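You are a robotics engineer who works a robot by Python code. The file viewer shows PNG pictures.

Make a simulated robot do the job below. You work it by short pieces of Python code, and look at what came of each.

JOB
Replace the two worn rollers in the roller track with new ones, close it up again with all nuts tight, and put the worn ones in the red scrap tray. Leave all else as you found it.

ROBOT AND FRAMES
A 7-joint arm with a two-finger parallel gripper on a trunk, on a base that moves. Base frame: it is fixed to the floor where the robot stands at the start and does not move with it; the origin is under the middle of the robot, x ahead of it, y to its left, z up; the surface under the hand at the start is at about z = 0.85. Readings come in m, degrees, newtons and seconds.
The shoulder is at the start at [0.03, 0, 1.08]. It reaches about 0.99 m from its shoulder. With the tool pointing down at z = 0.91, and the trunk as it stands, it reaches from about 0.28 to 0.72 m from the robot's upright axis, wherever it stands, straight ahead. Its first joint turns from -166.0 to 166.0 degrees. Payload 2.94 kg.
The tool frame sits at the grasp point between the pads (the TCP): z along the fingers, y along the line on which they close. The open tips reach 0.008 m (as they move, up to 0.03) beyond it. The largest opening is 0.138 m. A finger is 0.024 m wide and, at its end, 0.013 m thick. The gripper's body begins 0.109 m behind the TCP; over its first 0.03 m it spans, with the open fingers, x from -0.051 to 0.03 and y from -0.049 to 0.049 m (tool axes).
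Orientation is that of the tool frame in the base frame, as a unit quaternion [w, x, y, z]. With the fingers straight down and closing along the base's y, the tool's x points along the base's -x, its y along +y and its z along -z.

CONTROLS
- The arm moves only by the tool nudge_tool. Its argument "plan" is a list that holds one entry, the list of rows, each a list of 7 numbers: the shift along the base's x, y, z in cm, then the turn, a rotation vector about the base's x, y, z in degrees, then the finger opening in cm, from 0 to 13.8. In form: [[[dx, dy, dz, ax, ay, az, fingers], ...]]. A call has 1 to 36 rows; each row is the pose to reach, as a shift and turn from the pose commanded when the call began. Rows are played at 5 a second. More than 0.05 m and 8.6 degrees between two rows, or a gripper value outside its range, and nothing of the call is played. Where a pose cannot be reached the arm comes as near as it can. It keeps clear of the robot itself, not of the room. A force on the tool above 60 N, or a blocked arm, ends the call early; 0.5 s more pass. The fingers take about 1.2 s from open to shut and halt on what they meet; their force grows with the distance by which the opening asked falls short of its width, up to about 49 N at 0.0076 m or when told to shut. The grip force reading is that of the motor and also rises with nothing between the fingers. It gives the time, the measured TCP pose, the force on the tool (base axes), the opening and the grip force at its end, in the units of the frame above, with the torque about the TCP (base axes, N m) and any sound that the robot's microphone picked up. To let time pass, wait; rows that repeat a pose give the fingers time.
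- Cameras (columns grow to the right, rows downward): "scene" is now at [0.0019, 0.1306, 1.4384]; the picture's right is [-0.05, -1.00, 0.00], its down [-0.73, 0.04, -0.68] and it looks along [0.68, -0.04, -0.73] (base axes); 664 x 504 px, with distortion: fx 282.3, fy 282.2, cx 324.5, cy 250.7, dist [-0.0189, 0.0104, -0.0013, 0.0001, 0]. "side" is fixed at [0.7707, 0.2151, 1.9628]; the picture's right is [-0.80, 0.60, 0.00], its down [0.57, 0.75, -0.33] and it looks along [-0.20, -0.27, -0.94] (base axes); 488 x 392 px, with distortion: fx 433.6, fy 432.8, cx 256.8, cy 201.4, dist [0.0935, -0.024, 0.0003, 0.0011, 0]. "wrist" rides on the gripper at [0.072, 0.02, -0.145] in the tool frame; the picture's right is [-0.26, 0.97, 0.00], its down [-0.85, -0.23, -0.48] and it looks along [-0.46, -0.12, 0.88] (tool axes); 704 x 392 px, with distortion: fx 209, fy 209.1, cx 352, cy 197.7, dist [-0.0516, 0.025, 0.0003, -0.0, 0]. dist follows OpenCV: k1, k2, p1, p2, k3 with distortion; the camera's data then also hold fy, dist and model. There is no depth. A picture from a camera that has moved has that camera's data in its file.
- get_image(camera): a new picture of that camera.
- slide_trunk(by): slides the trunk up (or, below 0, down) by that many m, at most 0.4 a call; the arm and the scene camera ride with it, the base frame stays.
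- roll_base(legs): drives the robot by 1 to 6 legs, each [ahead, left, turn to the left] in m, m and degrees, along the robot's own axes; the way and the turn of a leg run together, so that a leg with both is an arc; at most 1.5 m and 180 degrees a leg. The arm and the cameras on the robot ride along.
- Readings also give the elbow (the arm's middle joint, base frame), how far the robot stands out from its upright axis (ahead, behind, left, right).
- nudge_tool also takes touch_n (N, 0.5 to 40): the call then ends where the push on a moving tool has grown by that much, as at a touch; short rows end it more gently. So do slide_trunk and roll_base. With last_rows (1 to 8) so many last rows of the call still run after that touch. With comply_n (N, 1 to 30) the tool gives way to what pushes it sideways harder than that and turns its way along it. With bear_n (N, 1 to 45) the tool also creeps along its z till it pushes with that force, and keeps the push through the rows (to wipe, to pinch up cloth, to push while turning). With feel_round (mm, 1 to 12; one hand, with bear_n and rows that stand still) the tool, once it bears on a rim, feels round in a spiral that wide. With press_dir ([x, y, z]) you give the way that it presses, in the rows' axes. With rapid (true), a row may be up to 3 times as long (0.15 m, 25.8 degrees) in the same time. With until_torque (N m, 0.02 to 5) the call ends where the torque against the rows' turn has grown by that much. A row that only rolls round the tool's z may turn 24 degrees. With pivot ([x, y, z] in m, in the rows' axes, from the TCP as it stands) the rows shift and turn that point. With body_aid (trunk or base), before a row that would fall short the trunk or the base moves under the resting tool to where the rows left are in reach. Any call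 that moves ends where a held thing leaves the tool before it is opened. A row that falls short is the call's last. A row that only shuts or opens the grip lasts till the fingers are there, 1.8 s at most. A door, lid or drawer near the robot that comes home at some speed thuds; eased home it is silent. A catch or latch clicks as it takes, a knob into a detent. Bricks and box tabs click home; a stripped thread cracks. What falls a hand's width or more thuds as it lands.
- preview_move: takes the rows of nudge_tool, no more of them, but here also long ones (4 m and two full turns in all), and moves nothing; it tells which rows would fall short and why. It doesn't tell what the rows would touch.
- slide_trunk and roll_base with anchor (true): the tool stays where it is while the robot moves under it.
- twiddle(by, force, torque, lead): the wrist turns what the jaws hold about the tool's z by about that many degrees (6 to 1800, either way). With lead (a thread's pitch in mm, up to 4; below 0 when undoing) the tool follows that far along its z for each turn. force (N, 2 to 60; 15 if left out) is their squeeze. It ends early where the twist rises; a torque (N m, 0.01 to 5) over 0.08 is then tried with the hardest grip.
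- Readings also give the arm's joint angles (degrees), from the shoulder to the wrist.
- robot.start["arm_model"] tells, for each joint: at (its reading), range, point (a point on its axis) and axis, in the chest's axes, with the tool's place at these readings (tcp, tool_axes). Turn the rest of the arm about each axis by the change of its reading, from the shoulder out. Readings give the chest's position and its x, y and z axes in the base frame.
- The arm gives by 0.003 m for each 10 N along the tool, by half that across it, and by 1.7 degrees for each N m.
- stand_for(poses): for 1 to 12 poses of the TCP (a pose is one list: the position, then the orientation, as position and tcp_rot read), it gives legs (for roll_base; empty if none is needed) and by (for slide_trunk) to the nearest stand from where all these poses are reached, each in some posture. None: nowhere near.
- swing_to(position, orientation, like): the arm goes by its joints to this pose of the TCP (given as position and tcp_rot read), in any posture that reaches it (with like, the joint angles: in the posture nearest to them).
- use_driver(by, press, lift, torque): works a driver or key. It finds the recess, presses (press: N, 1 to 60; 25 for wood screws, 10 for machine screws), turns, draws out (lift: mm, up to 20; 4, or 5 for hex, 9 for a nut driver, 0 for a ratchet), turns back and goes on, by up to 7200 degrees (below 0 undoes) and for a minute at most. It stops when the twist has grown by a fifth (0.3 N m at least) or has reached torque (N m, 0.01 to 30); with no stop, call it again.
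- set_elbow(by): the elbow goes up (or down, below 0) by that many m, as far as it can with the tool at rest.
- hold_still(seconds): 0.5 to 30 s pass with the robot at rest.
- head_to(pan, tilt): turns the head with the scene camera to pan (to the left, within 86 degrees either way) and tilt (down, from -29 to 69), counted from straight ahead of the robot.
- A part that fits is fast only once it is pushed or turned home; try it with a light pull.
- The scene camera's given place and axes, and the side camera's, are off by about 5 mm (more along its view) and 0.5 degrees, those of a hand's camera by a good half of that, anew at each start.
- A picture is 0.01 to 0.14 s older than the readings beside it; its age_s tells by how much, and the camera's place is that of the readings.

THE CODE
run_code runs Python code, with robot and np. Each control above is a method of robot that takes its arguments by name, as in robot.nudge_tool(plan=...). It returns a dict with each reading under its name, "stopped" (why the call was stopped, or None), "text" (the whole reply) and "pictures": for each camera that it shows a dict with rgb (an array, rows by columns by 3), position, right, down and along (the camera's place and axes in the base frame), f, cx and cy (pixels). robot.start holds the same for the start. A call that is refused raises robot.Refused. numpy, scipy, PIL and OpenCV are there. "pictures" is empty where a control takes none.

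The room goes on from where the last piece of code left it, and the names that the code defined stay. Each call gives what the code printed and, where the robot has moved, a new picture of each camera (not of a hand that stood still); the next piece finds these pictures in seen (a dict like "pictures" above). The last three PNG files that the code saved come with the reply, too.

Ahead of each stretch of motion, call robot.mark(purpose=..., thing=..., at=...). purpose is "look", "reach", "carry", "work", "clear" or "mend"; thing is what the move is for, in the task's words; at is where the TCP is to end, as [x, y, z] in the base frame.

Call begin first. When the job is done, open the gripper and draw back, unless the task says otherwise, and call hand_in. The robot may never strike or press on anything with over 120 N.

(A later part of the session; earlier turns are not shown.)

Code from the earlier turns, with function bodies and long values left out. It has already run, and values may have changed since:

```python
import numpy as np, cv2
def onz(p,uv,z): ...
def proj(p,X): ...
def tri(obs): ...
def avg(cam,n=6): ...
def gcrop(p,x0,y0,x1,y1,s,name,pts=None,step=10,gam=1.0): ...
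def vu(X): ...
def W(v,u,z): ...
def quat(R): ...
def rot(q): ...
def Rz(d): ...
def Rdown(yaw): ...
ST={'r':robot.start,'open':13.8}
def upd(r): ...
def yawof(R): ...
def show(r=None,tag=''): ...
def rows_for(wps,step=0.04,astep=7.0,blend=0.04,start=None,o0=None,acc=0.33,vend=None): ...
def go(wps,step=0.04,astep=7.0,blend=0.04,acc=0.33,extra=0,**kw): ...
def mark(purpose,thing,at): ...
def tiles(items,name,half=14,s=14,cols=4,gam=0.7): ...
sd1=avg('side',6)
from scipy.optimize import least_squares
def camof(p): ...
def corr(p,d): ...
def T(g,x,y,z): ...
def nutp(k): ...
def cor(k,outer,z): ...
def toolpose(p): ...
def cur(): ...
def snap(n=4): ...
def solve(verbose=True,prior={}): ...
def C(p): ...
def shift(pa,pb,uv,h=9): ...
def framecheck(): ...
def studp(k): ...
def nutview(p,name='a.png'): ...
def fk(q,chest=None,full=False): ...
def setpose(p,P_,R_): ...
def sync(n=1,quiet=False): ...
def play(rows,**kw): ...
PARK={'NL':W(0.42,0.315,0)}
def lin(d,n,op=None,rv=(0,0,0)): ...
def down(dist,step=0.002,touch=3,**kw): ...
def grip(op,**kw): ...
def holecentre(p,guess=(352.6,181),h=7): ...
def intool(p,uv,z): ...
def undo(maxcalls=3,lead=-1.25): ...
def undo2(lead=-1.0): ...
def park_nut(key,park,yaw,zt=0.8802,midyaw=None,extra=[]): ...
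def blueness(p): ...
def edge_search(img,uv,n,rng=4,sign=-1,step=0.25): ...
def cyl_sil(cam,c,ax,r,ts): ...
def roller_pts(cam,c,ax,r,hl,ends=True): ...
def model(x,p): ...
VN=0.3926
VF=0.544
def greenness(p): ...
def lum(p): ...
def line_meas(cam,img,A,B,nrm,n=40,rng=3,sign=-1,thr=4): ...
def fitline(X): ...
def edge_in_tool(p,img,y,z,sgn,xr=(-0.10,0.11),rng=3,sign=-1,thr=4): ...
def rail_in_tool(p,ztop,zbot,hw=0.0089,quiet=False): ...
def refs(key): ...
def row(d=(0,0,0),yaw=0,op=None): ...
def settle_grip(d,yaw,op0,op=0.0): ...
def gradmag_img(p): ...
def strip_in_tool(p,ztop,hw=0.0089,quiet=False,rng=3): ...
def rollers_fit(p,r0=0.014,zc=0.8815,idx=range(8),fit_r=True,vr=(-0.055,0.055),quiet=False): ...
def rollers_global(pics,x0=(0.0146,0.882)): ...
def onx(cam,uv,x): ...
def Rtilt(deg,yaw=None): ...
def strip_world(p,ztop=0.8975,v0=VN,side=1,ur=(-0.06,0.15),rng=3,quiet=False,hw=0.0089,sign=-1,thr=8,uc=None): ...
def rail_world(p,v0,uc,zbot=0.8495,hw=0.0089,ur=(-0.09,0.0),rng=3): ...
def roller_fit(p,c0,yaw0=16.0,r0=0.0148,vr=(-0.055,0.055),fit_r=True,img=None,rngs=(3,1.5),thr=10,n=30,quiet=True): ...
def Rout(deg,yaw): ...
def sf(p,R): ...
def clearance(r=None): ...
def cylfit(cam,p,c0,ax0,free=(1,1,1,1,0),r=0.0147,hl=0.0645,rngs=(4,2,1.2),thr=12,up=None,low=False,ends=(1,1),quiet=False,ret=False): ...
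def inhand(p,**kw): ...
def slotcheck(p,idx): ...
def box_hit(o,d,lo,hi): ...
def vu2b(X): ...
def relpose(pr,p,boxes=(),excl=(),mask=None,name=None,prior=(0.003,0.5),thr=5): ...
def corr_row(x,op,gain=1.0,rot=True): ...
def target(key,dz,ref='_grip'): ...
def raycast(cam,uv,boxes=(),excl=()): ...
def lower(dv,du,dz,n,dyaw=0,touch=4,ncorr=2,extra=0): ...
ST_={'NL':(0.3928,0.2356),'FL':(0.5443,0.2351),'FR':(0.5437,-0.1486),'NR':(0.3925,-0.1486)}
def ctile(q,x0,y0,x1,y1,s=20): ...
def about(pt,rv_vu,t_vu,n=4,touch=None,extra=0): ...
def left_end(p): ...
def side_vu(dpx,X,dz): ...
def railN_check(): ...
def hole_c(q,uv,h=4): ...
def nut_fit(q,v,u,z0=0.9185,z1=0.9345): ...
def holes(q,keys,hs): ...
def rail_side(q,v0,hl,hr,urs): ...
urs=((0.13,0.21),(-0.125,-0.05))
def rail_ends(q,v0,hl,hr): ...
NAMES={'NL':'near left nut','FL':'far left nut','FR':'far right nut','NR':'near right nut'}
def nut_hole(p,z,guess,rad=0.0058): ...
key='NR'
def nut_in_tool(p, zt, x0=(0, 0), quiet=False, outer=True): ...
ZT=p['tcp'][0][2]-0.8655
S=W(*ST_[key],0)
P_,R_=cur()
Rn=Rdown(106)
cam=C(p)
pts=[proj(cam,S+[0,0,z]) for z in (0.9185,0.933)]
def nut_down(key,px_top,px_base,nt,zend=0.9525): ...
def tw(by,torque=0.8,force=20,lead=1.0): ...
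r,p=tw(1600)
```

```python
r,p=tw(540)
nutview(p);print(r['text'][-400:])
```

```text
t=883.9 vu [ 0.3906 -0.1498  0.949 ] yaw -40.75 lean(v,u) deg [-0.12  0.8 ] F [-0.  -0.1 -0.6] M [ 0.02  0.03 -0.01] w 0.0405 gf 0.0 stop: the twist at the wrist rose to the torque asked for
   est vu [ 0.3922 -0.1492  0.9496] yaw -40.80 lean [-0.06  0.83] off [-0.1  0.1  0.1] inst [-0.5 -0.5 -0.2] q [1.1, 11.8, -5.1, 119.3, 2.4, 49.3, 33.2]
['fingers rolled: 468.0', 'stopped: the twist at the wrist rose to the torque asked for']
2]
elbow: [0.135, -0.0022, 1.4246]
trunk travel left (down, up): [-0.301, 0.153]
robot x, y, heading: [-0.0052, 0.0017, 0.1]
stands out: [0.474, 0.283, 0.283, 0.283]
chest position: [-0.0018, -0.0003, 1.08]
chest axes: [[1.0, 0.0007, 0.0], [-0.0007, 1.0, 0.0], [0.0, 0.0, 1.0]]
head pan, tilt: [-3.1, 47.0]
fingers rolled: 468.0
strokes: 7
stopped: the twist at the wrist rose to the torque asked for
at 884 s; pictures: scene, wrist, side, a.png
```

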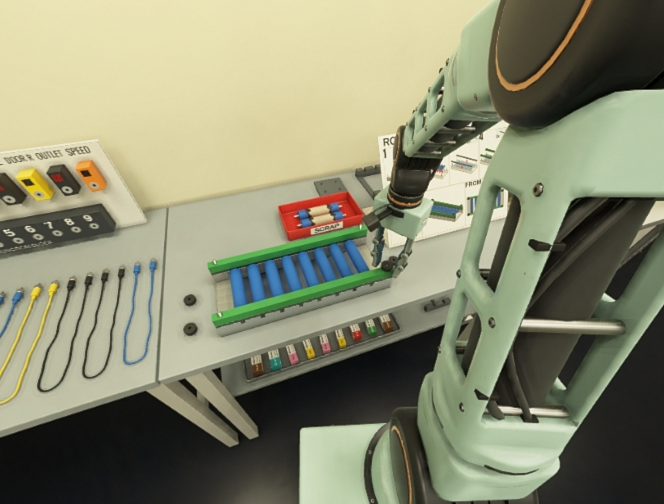

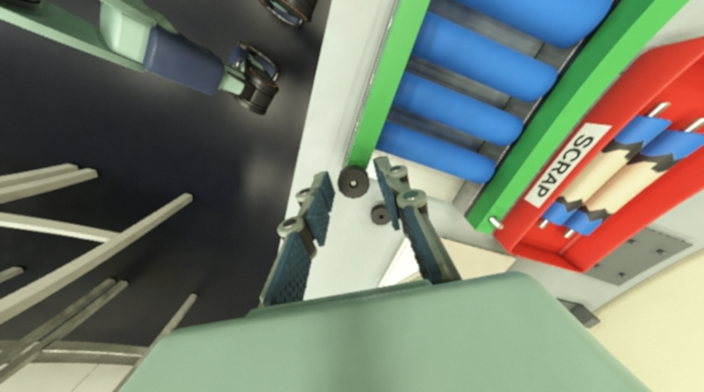

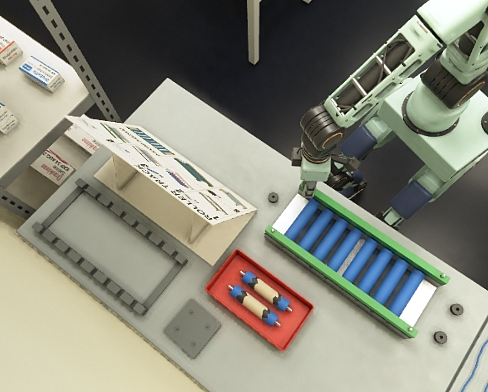

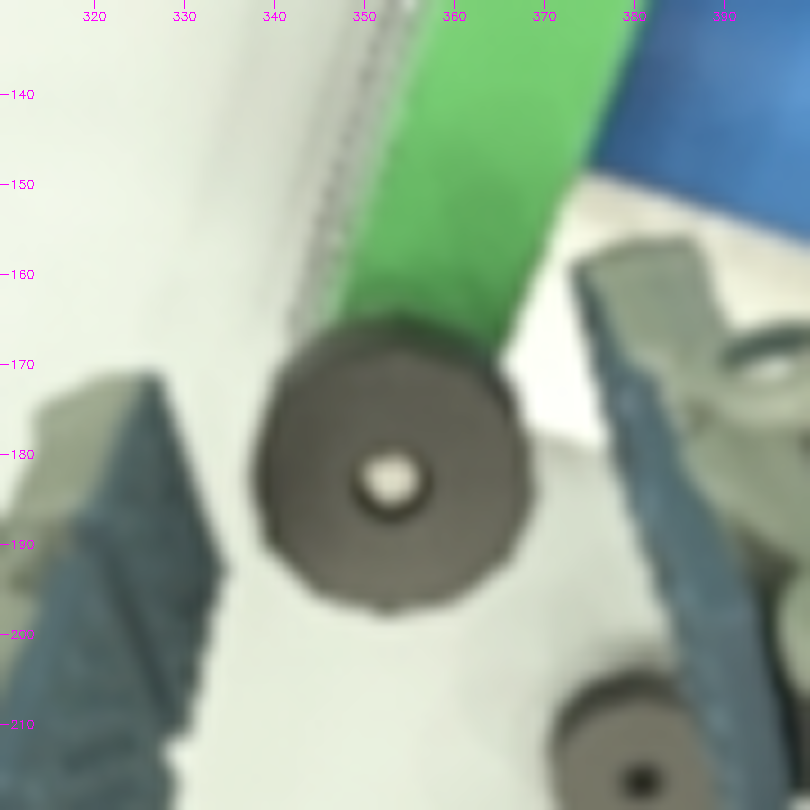

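```python
sd=avg('side',10)
print('frame',[shift(sd1,sd,q,h=6) for q in ((404,333),(287,215),(425,300))])
def to_nut(key,yaw,via=[]):
    Pn=PARK[key][0].copy();Pn[2]=0.8825;Rn=Rdown(yaw)
    mark('clear','tight nut',cur()[0]+[0,0,0.035])
    P_,R_=cur();y0=yawof(R_)
    mark('reach',NAMES[key],Pn)
    wps=[(np.r_[P_[:2],0.99],R_)]+via+[(np.r_[Pn[:2],0.99],Rdown(y0+(yaw-y0)*0.7) if not via else Rn,3.9),(Pn+[0,0,0.022],Rn,3.8)]
    r=go(wps,astep=8.3,blend=[0.012]+[0.03]*(len(wps)-2))
    p=snap(10);c,X,t=nut_hole(p,0.8655,Pn);zt=p['tcp'][0][2]-0.8655
    nt=nut_in_tool(p,zt,t[:2]);P_,R_=cur();X=P_+R_.apply([nt[0],nt[1],zt]);print('nut at',vu(X).round(4),'rel',(vu(X-P_)*1e3).round(2))
    return p,X
key='FR';p,Xn=to_nut(key,45)
nutview(p)
```

```text
frame [(array([2.88, 1.77], dtype=float32), 0.544), (array([-2.85,  3.71], dtype=float32), 0.984), (array([-0.02,  0.05], dtype=float32), 0.999)]
 t=887.4 vu [ 0.451  -0.2129  0.9042] yaw 45.03 lean(v,u) deg [-0.35  0.07] F [-0.3  0.6  1.2] M [ 0.01 -0.02  0.  ] w 0.0385 gf 0.1 stop: None
   est vu [ 0.4518 -0.2123  0.9046] yaw 44.95 lean [-0.25 -0.01] off [-0.1  0.4  0.1] inst [-0.1  1.   0.1] q [14.2, 26.5, 5.6, 106.0, -3.5, 47.8, -51.7]
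   nut hole [-1.52 -0.21  2.57] 32;   nut rim [-0.54 -0.21 13.85] 24;
nut at [ 0.4531 -0.2117  0.8655] rel [  1.26   0.54 -39.14]
at 887 s; pictures: scene, wrist, side, a.png
```

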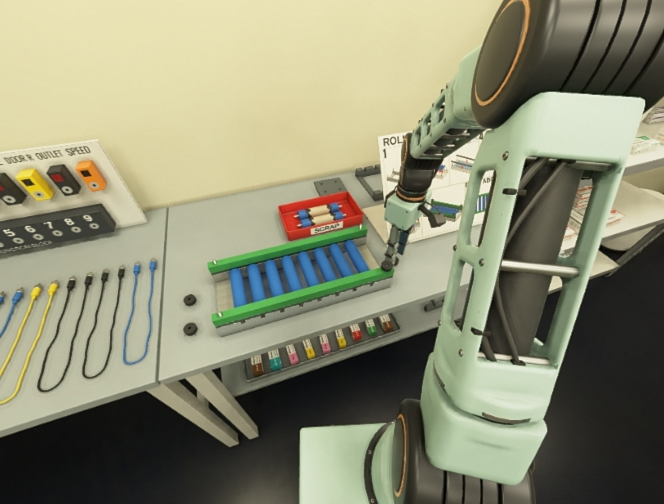

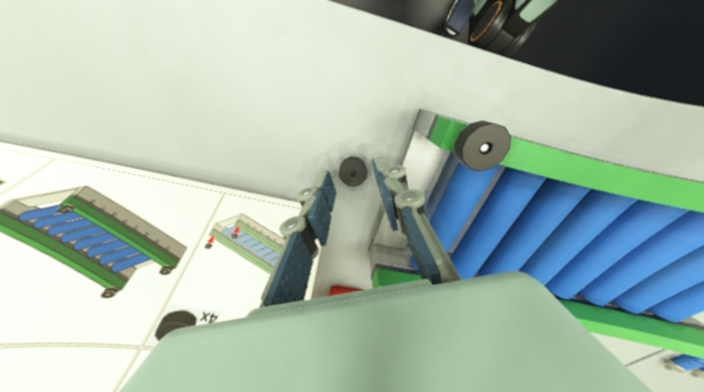

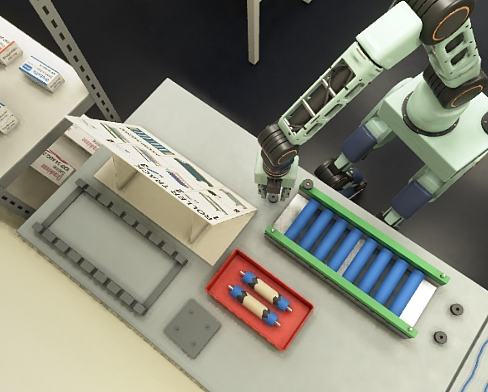

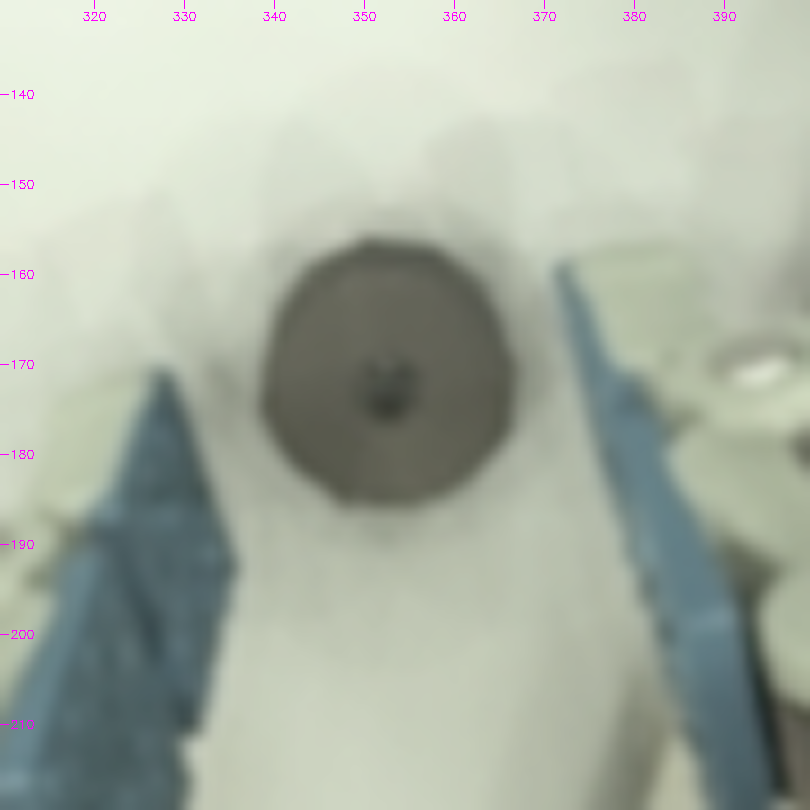

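```python
sd=avg('side',10);print('far rail ends',rail_ends(sd,VF,0,0),np.array(rail_side(sd,VF,0,0,urs))[...,0].mean(1),'near',np.array(rail_side(sd,VN,0,0,urs))[...,0].mean(1))
def nut_sil(p,zt,x0=(0,0),ths=None):
    cam=C(p);P_,R_=p['tcp'];L=p['rgb'].astype(float).mean(2);x=np.array([x0[0],x0[1],0.0139])
    ths=np.radians(np.arange(0,360,6.)) if ths is None else ths;o=np.c_[np.cos(ths),np.sin(ths)];dz=np.where(o@[0.072,0.02]>0,0.016,0)
    for it in range(3):
        f=lambda x:proj(cam,P_+R_.apply(np.c_[x[:2]+x[2]*o,zt+dz]))
        uv=f(x);n=f(x+[0,0,1e-4])-uv;n/=np.linalg.norm(n,axis=1)[:,None]
        s,b,k=edge_search(L,uv,n,3,1);m=uv+s[:,None]*n;ok=k&(b>4)
        x=least_squares(lambda x:((f(x)-m)*n).sum(1)[ok],x,x_scale=1e-3,loss='cauchy',f_scale=0.4).x
    print('   silhouette',(x*1e3).round(2),ok.sum());return x[:2]
def pick_nut(key,p,yaw_stud,via=[]):
    global ZT
    P_,R_=cur();zt=P_[2]-0.8655;nt=nut_sil(p,zt);d=P_+R_.apply([nt[0],nt[1],zt])-(P_+R_.apply([0,0,0.017]))
    rows=[]
    for f in (0.1,0.3,0.55,0.78,0.93,1,1):
        g_=min(1,f*2);rows.append([float(d[0]*g_*80),float(d[1]*g_*80),float(d[2]*f*100),0,0,0,3.8-0.3*f])
    r=play(rows,touch_n=5);assert r['stopped'] is None
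    p=snap(10);nt=nut_sil(p,p['tcp'][0][2]-0.8655)
    if abs(nt[0])>0.0008:
        t=cur()[1].apply([nt[0]*0.8,0,0])*100;r=play([[float(t[0]),float(t[1]),0,0,0,0,3.4],[float(t[0]),float(t[1]),0,0,0,0,0],[float(t[0]),float(t[1]),0,0,0,0,0]])
    else: r=play([[0,0,0,0,0,0,0]]*2)
    p=snap(10);ZT=p['tcp'][0][2]-0.8655;nut_in_tool(p,ZT);assert 0.026<r['width']<0.030
    S=W(*ST_[key],0);mark('carry',NAMES[key],S+[0,0,0.956])
    P_,R_=cur();Rn=Rdown(yaw_stud)
    r=go([(np.r_[P_[:2],1.007],R_)]+via+[(S+[0,0,1.007],Rn)],step=0.025,blend=0.035)
    p=snap(12);nt=nut_in_tool(p,ZT)
    cam=C(p);pts=[proj(cam,S+[0,0,z]) for z in (0.933,0.9185)];print(np.round(pts,2))
    gcrop(p,330,140,380,200,16,'a.png',pts=pts,step=5,gam=0.8)
    return p,nt,S
p,nt,S=pick_nut(key,p,45)
```

```text
far rail ends [1.86, 0.86] [543.025 542.635] near [392.875 392.66 ]
   silhouette [-1.77 -0.62 12.85] 60
 t=889.0 vu [ 0.4544 -0.2099  0.8812] yaw 45.18 lean(v,u) deg [-0.23 -0.03] F [-0.6  0.5  0.3] M [ 0.02 -0.02 -0.03] w 0.036 gf 0.1 stop: None
   est vu [ 0.4534 -0.2108  0.8812] yaw 45.23 lean [-0.29  0.02] off [0.4 0.5 0.3] inst [1.8 1.  0.7] q [13.9, 29.0, 5.5, 106.6, -3.9, 44.9, -51.5]
   silhouette [ 0.75  0.12 12.75] 60
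 t=890.0 vu [ 0.4544 -0.2099  0.8811] yaw 45.28 lean(v,u) deg [-0.23 -0.03] F [-0.1  0.  -0.2] M [ 0.01 -0.03  0.  ] w 0.026 gf 49.2 stop: None
   est vu [ 0.4538 -0.2107  0.8814] yaw 45.25 lean [-0.28  0.02] off [0.7 0.7 0.3] inst [1.8 1.1 0.5] q [13.9, 29.0, 5.5, 106.6, -3.9, 44.9, -51.5]
   > mean force: [-0.07, 0.33, 0.04]
   nut hole [2.18 0.29 3.81] 33;   nut rim [ 0.    0.   13.85] 3;
Traceback (most recent call last):
  File "code128", line 30, in <module>
    p,nt,S=pick_nut(key,p,45)
           ~~~~~~~~^^^^^^^^^^
  File "code128", line 22, in pick_nut
    p=snap(10);ZT=p['tcp'][0][2]-0.8655;nut_in_tool(p,ZT);assert 0.026<r['width']<0.030
                                                                 ^^^^^^^^^^^^^^^^^^^^^^
AssertionError
at 890 s; pictures: scene, wrist, side
```

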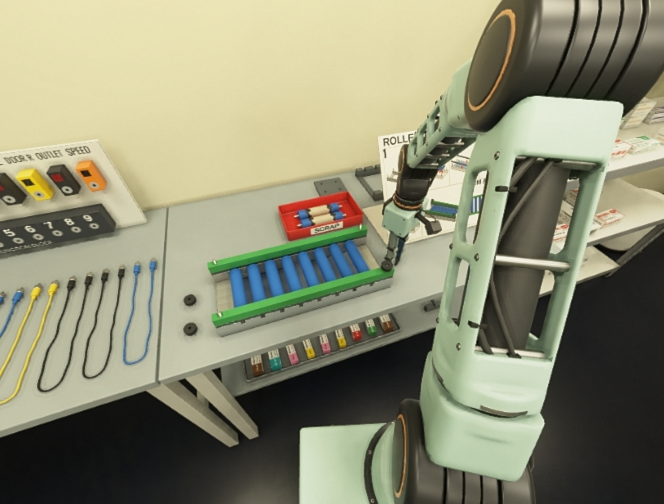

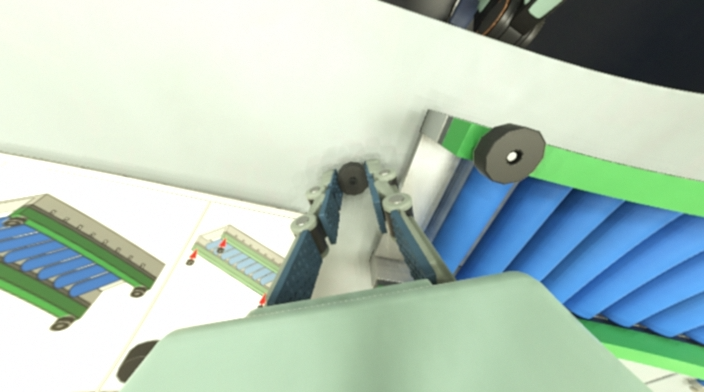

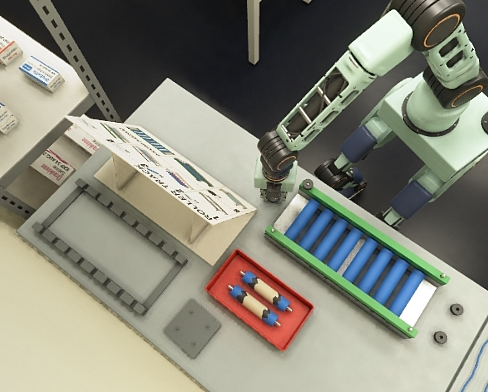

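```python
p=snap(20)
P_,R_=p['tcp'];th=np.radians(np.arange(0,360,30))
pts=list(proj(C(p),P_+R_.apply(np.c_[0.014*np.cos(th),0.014*np.sin(th),np.full(12,ZT)])))+[proj(C(p),P_+R_.apply([0,0,ZT]))]
gcrop(p,325,152,381,208,16,'a.png',pts=pts,step=5,gam=0.6);print(ZT,pts[-1])
gcrop(p,465,115,555,195,11,'b.png',step=10,gam=0.6)
```

```text
0.015863925329155704 [352.92649598 182.48882411]
at 890 s; pictures: a.png, b.png
```

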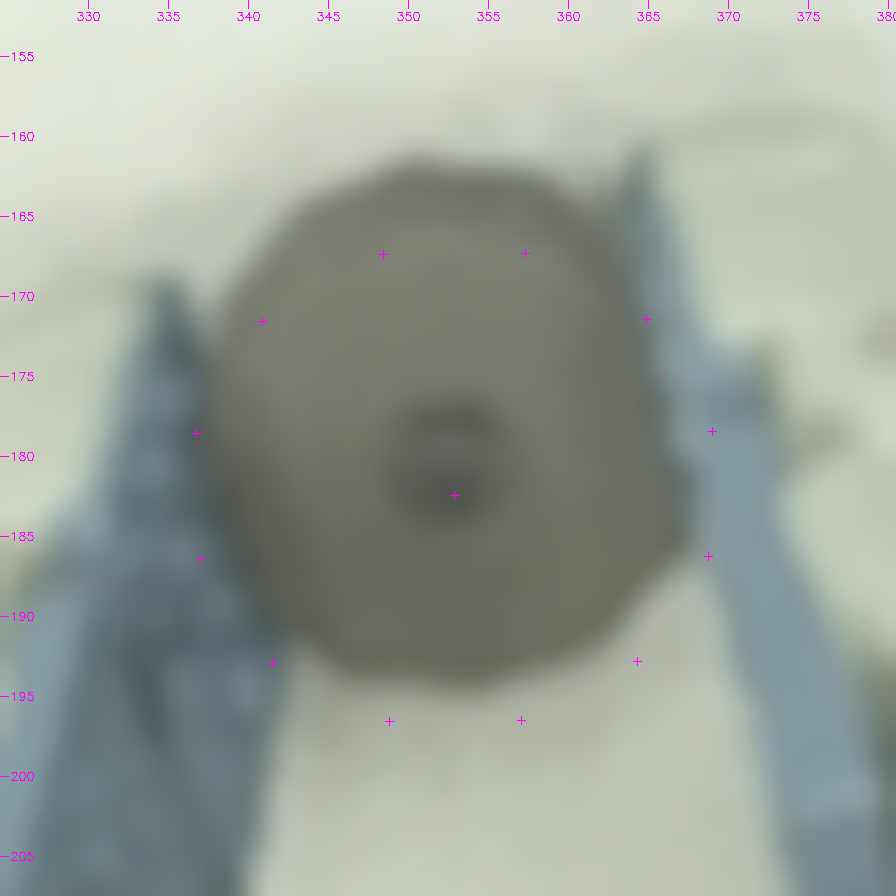

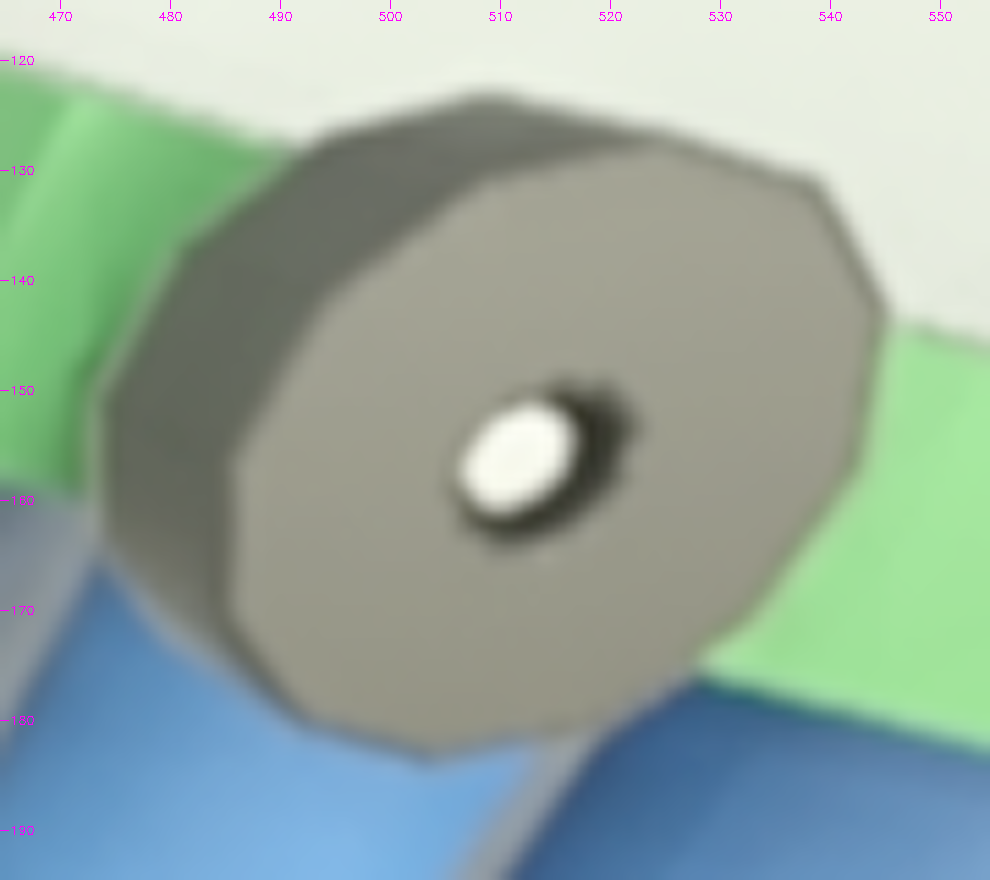

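```python
mark('mend',NAMES[key],cur()[0]+cur()[1].apply([0.0018,0,0]))
t=cur()[1].apply([0.0016,0,0])*100;t=[float(t[0]),float(t[1]),0.07]
r=play([[0,0,0,0,0,0,3.2],[*t,0,0,0,3.2],[*t,0,0,0,3.2],[*t,0,0,0,0],[*t,0,0,0,0]])
p=snap(20);ZT=p['tcp'][0][2]-0.8655;nt=nut_in_tool(p,ZT)
P_,R_=p['tcp']
pts=list(proj(C(p),P_+R_.apply(np.c_[0.014*np.cos(th),0.014*np.sin(th),np.full(12,ZT)])))+[proj(C(p),P_+R_.apply([0,0,ZT]))]
gcrop(p,325,152,381,208,16,'a.png',pts=pts,step=5,gam=0.6);print(ZT,pts[-1])
```

```text
t=891.8 vu [ 0.4525 -0.2123  0.882 ] yaw 45.18 lean(v,u) deg [-0.23 -0.03] F [-0.5 -0.5 -0.1] M [ 0.01  0.01 -0.03] w 0.026 gf 48.4 stop: None
   est vu [ 0.4524 -0.2118  0.883 ] yaw 45.22 lean [-0.23 -0.01] off [0.8 0.7 0.4] inst [1.  1.  0.5] q [14.1, 28.7, 5.5, 106.8, -3.9, 44.9, -51.7]
   > mean force: [-0.51, -0.13, 0.4]
   nut hole [-0.13 -0.11  3.96] 22;   nut rim [-0.53 -0.1  13.85] 24;
0.017477782256935637 [352.91711291 181.70029123]
at 892 s; pictures: scene, wrist, side, a.png
```

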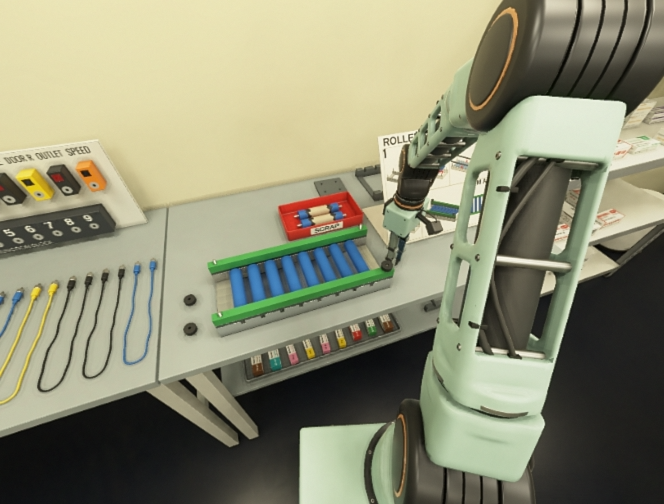

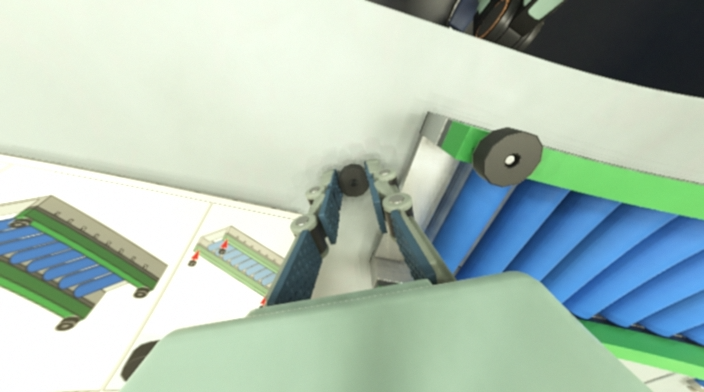

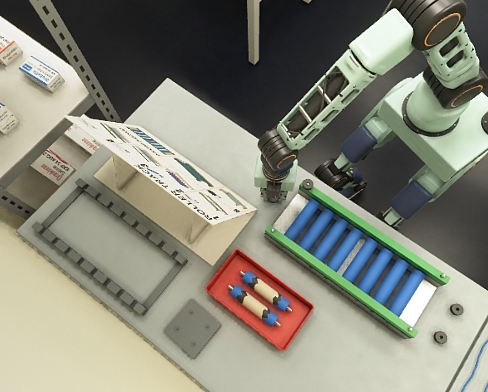

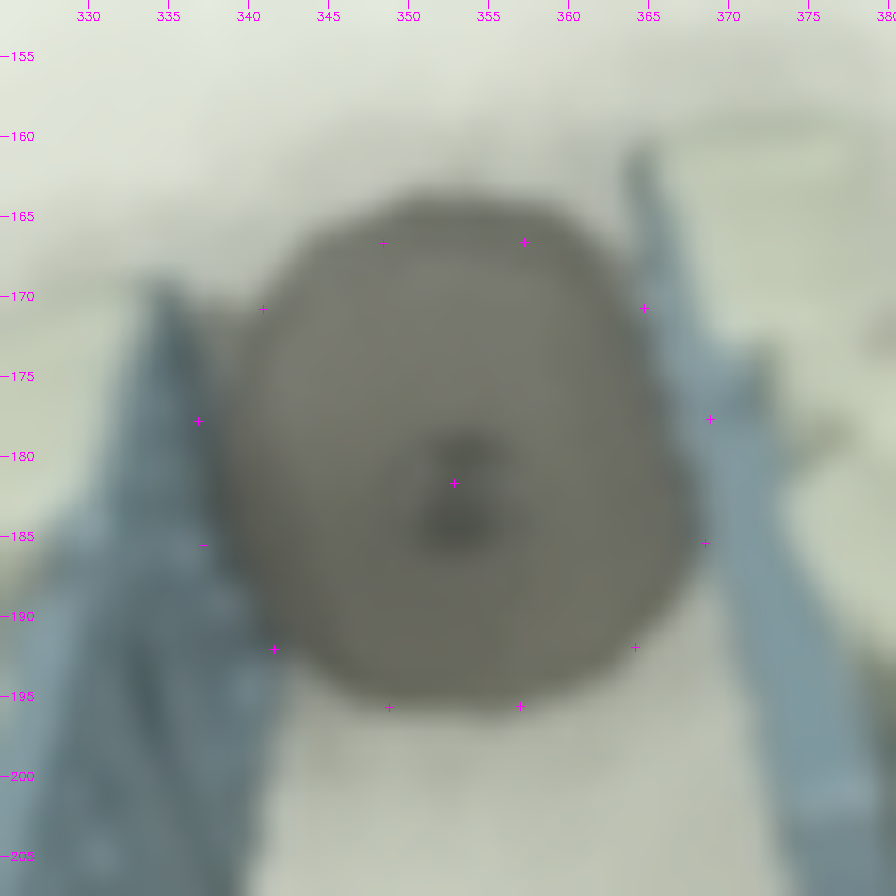

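```python
def carry_nut(key,yaw_stud,via=[]):
    S=W(*ST_[key],0);mark('carry',NAMES[key],S+[0,0,0.956])
    P_,R_=cur();Rn=Rdown(yaw_stud)
    r=go([(np.r_[P_[:2],1.007],R_)]+via+[(S+[0,0,1.007],Rn)],step=0.025,blend=0.035)
    p=snap(12);nt=nut_in_tool(p,ZT)
    cam=C(p);pts=[proj(cam,S+[0,0,z]) for z in (0.933,0.9185)];print(np.round(pts,2))
    gcrop(p,330,140,380,200,16,'a.png',pts=pts,step=5,gam=0.8)
    return p,nt,S
p,nt,S=carry_nut(key,45)
```

```text
t=894.7 vu [ 0.543  -0.1489  1.009 ] yaw 45.18 lean(v,u) deg [0.19 0.37] F [ 0.1 -0.3  0.3] M [ 0.    0.   -0.01] w 0.026 gf 48.2 stop: None
   est vu [ 0.5437 -0.1483  1.0078] yaw 45.19 lean [0.23 0.26] off [0.4 0.8 0.7] inst [-0.5  0.9  1.6] q [5.5, 28.0, 8.5, 84.9, -4.0, 67.2, -41.6]
   nut hole [-0.63  0.21  3.38] 33;   nut rim [-0.34  0.21 13.85] 23;
[[352.17 159.65]
 [352.11 155.58]]
at 895 s; pictures: scene, wrist, side, a.png
```

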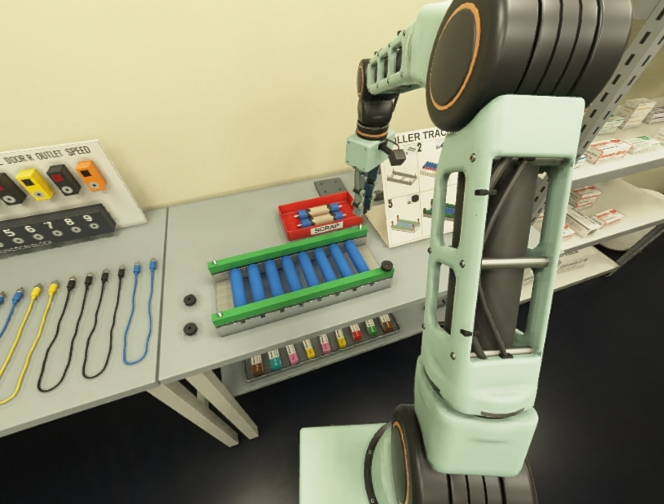

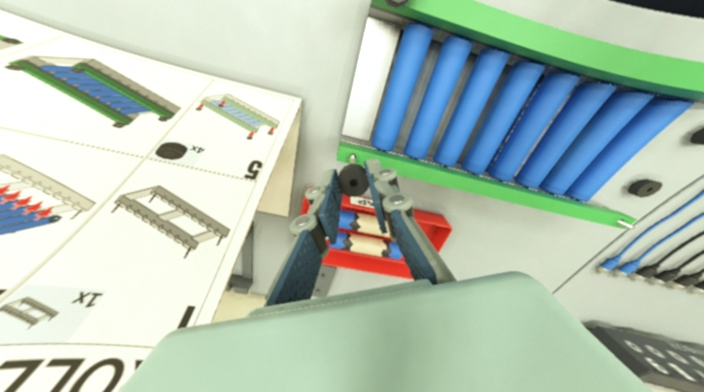

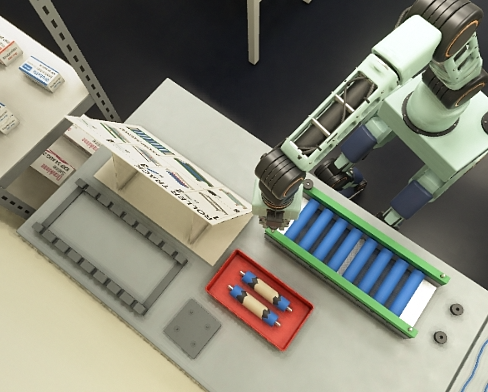

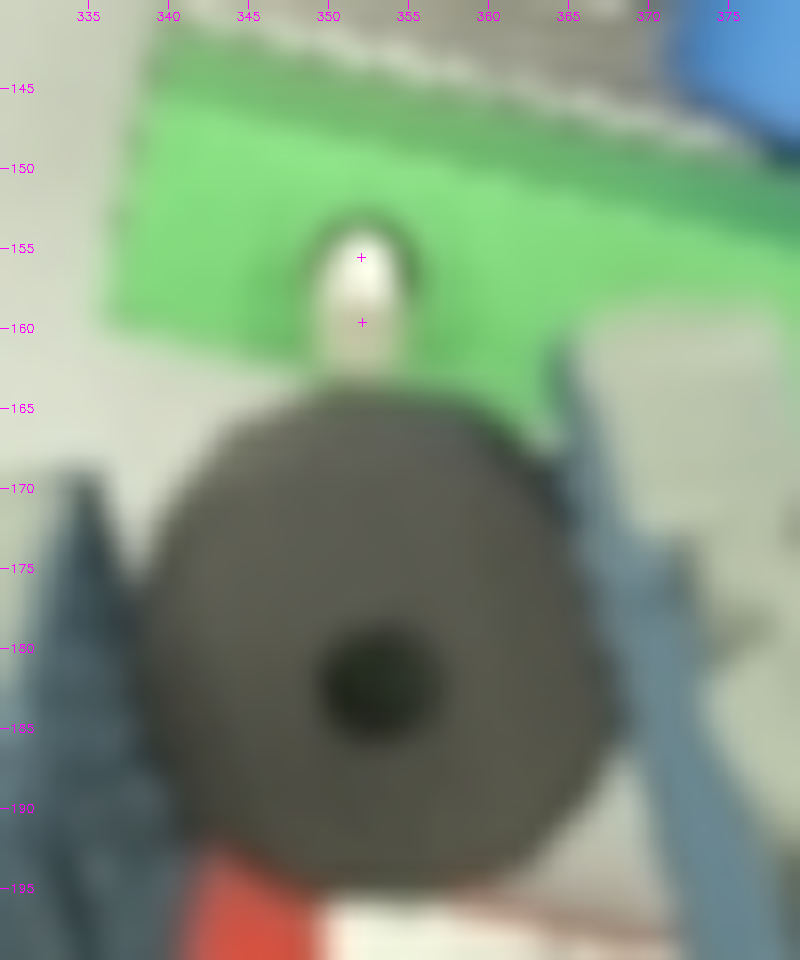

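```python
r=nut_down(key,(352.05,160.2),(352.1,156.1),(-0.0005,0.0002))
p=snap(10);nutview(p,'b.png');print('nut bottom',cur()[0][2]-ZT-0.016)
if cur()[0][2]-ZT-0.016<0.926:
    mark('work',NAMES[key],S+[0,0,0.9515])
    r,p=tw(1800);nutview(p)
```

```text
stud [ 0.5443 -0.1485  0.9258] shift [ 0.1  -0.78  0.  ]
 t=898.3 vu [ 0.5429 -0.15    0.9576] yaw 45.18 lean(v,u) deg [0.19 0.37] F [ 0.5 -0.   0.3] M [ 0.01 -0.01  0.01] w 0.026 gf 49.2 stop: stopped in row 13: the force on the tool changed by as much as was asked; the commanded pose now lies on the row's line, as far along as the tool got
   est vu [ 0.5434 -0.1495  0.9573] yaw 45.16 lean [0.25 0.25] off [0.5 0.9 0.8] inst [0.5 1.4 1. ] q [5.5, 30.9, 8.2, 89.0, -4.5, 60.2, -41.3]
nut bottom 0.923784227331749
 t=965.3 vu [ 0.5435 -0.1481  0.9537] yaw 164.13 lean(v,u) deg [-0.49 -0.54] F [ 0.4 -0.2  0.3] M [ 0.   -0.03  0.01] w 0.0388 gf 0.2 stop: None
   est vu [ 0.5443 -0.1482  0.954 ] yaw 164.07 lean [-0.44 -0.53] off [0.4 0.9 0.7] inst [0.3 0.8 0.4] q [-35.2, 41.6, -52.0, 88.5, 33.9, 67.1, 172.7]
['fingers rolled: 1320.0']
at 965 s; pictures: scene, wrist, side, b.png, a.png
```

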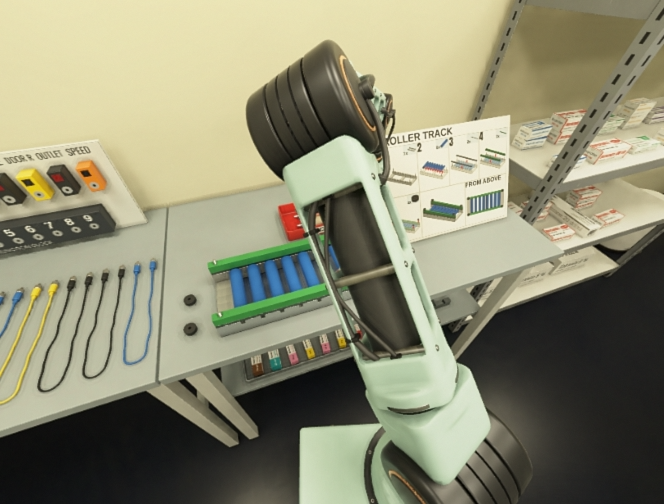

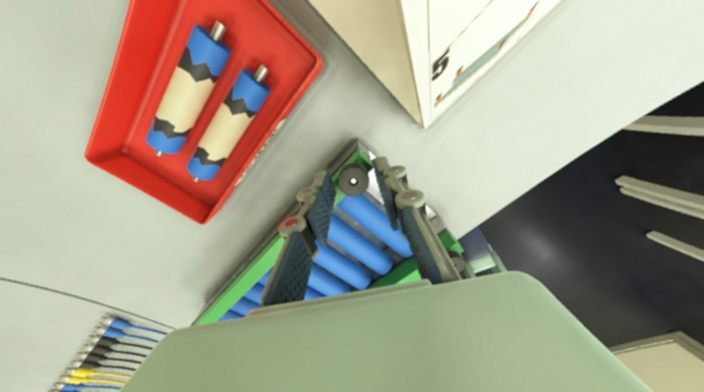

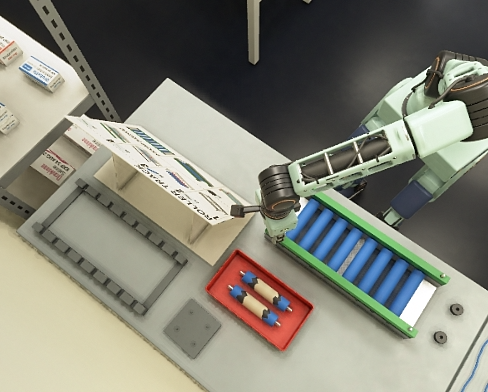

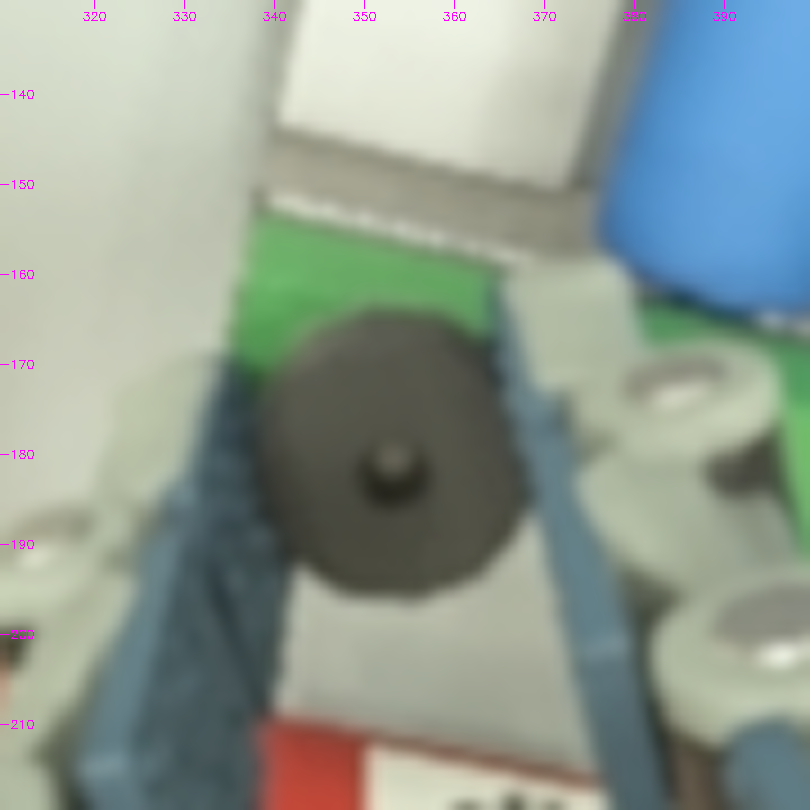

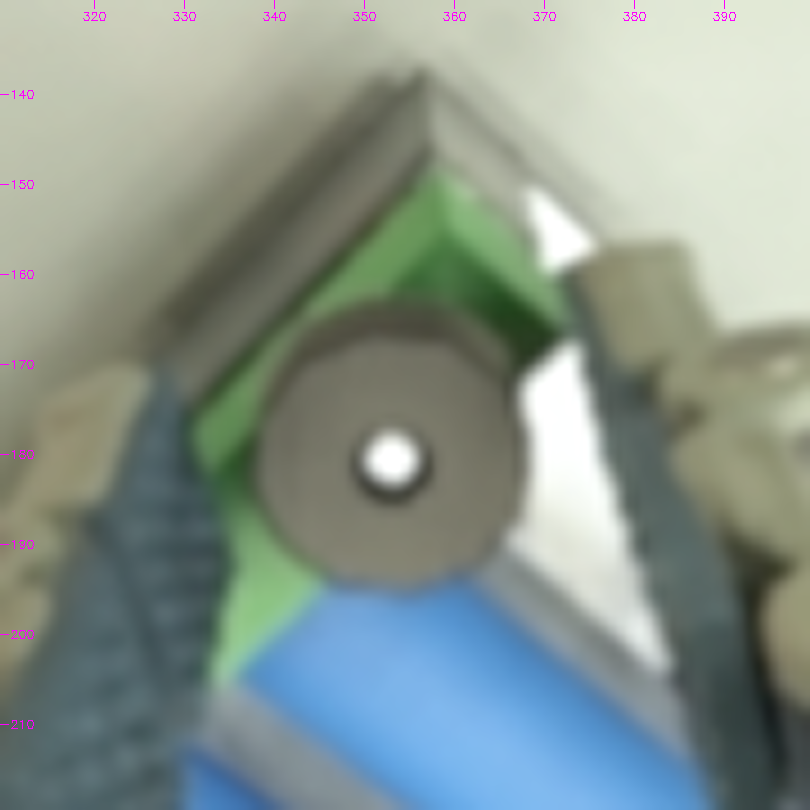

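```python
sd=avg('side',10)
ch=[shift(sd1,sd,q,h=6) for q in ((195,255),(82,122),(180,200),(130,160))];print('sheet',ch)
print('camera outer',vu(cur()[0]+cur()[1].apply([0.097,0.02,-0.145])).round(3))
if all(c is not None and np.abs(c[0]).max()<0.4 for c in ch):
    r,p=tw(540);nutview(p)
```

```text
sheet [(array([-0.3 , -0.25], dtype=float32), 0.994), (array([0.02, 0.01], dtype=float32), 1.0), (array([-0.,  0.], dtype=float32), 1.0), (array([0.01, 0.01], dtype=float32), 1.0)]
camera outer [ 0.617 -0.215  1.099]
 t=1004.3 vu [ 0.5433 -0.15    0.9523] yaw -55.44 lean(v,u) deg [-0.07 -0.41] F [0.9 0.5 0. ] M [-0.02 -0.    0.01] w 0.0391 gf 0.0 stop: the twist at the wrist rose to the torque asked for
   est vu [ 0.5442 -0.1495  0.9526] yaw -55.52 lean [-0.05 -0.4 ] off [0.3 0.8 0.5] inst [-0.2  0.7  0. ] q [-12.8, 32.2, -16.9, 88.9, 9.8, 60.3, 49.1]
['fingers rolled: 208.0', 'stopped: the twist at the wrist rose to the torque asked for']
at 1004 s; pictures: scene, wrist, side, a.png
```

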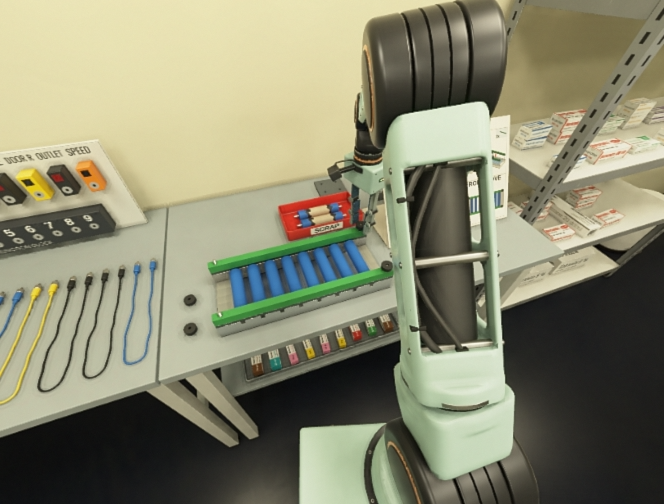

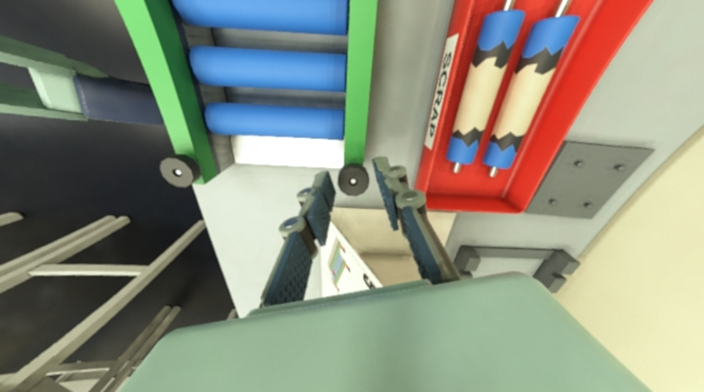

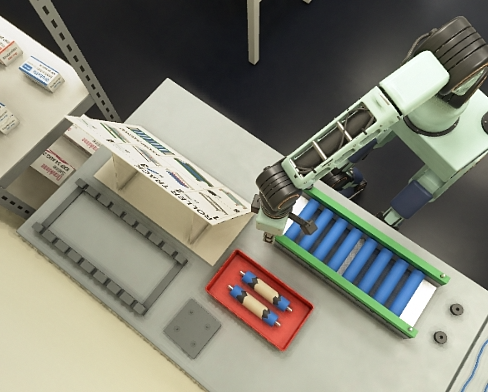

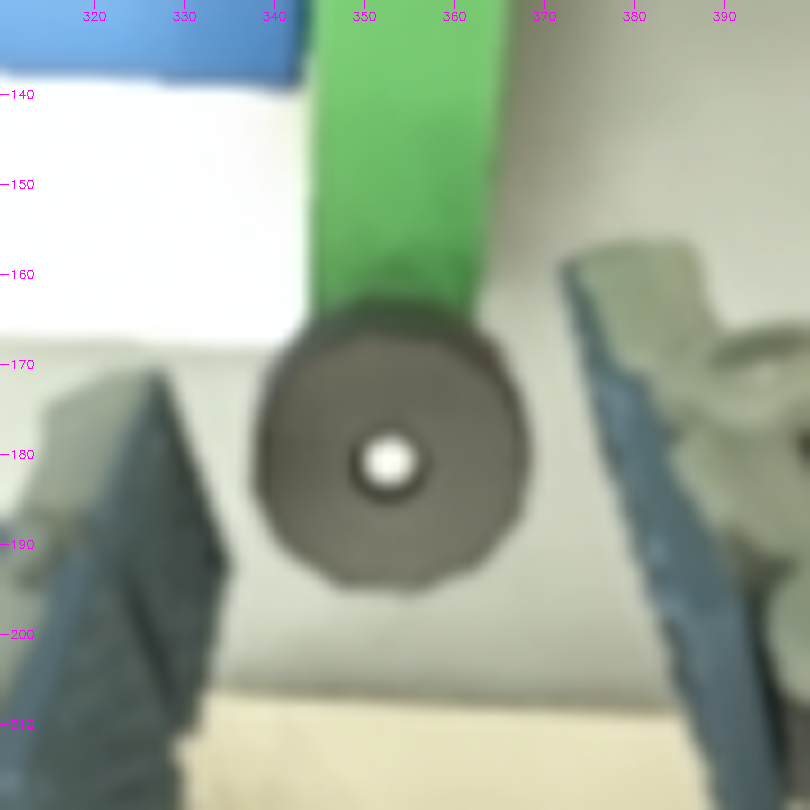

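```python
key='FL';PARK[key]=(W(0.4995,0.3145,0.883),PARK[key][1])
p,Xn=to_nut(key,80)
P_,R_=p['tcp'];zt=P_[2]-0.8655;nut_sil(p,zt)
pts=list(proj(C(p),P_+R_.apply(np.c_[0.0137*np.cos(th),0.0137*np.sin(th),np.full(12,zt)])))+[proj(C(p),P_+R_.apply([0,0,zt]))]
gcrop(p,325,144,381,200,16,'a.png',pts=pts,step=5,gam=0.6)
```

```text
t=1008.8 vu [0.4981 0.315  0.9029] yaw 80.18 lean(v,u) deg [-0.1  -0.05] F [ 0.3 -0.8  0.6] M [-0.01  0.01 -0.02] w 0.0385 gf 0.0 stop: None
   est vu [0.4992 0.3157 0.9043] yaw 80.20 lean [-0.13 -0.12] off [-0.   0.7  0.4] inst [-0.9  0.4 -0.1] q [-38.4, 41.5, 18.4, 81.9, -14.1, 59.1, -20.4]
   nut hole [ 0.39 -0.19  3.93] 27;   nut rim [ 0.31 -0.59 13.85] 24;
nut at [0.4991 0.3152 0.8655] rel [ -0.09  -0.51 -38.79]
   silhouette [-1.07 -0.88 12.76] 60
at 1009 s; pictures: scene, wrist, side, a.png
```

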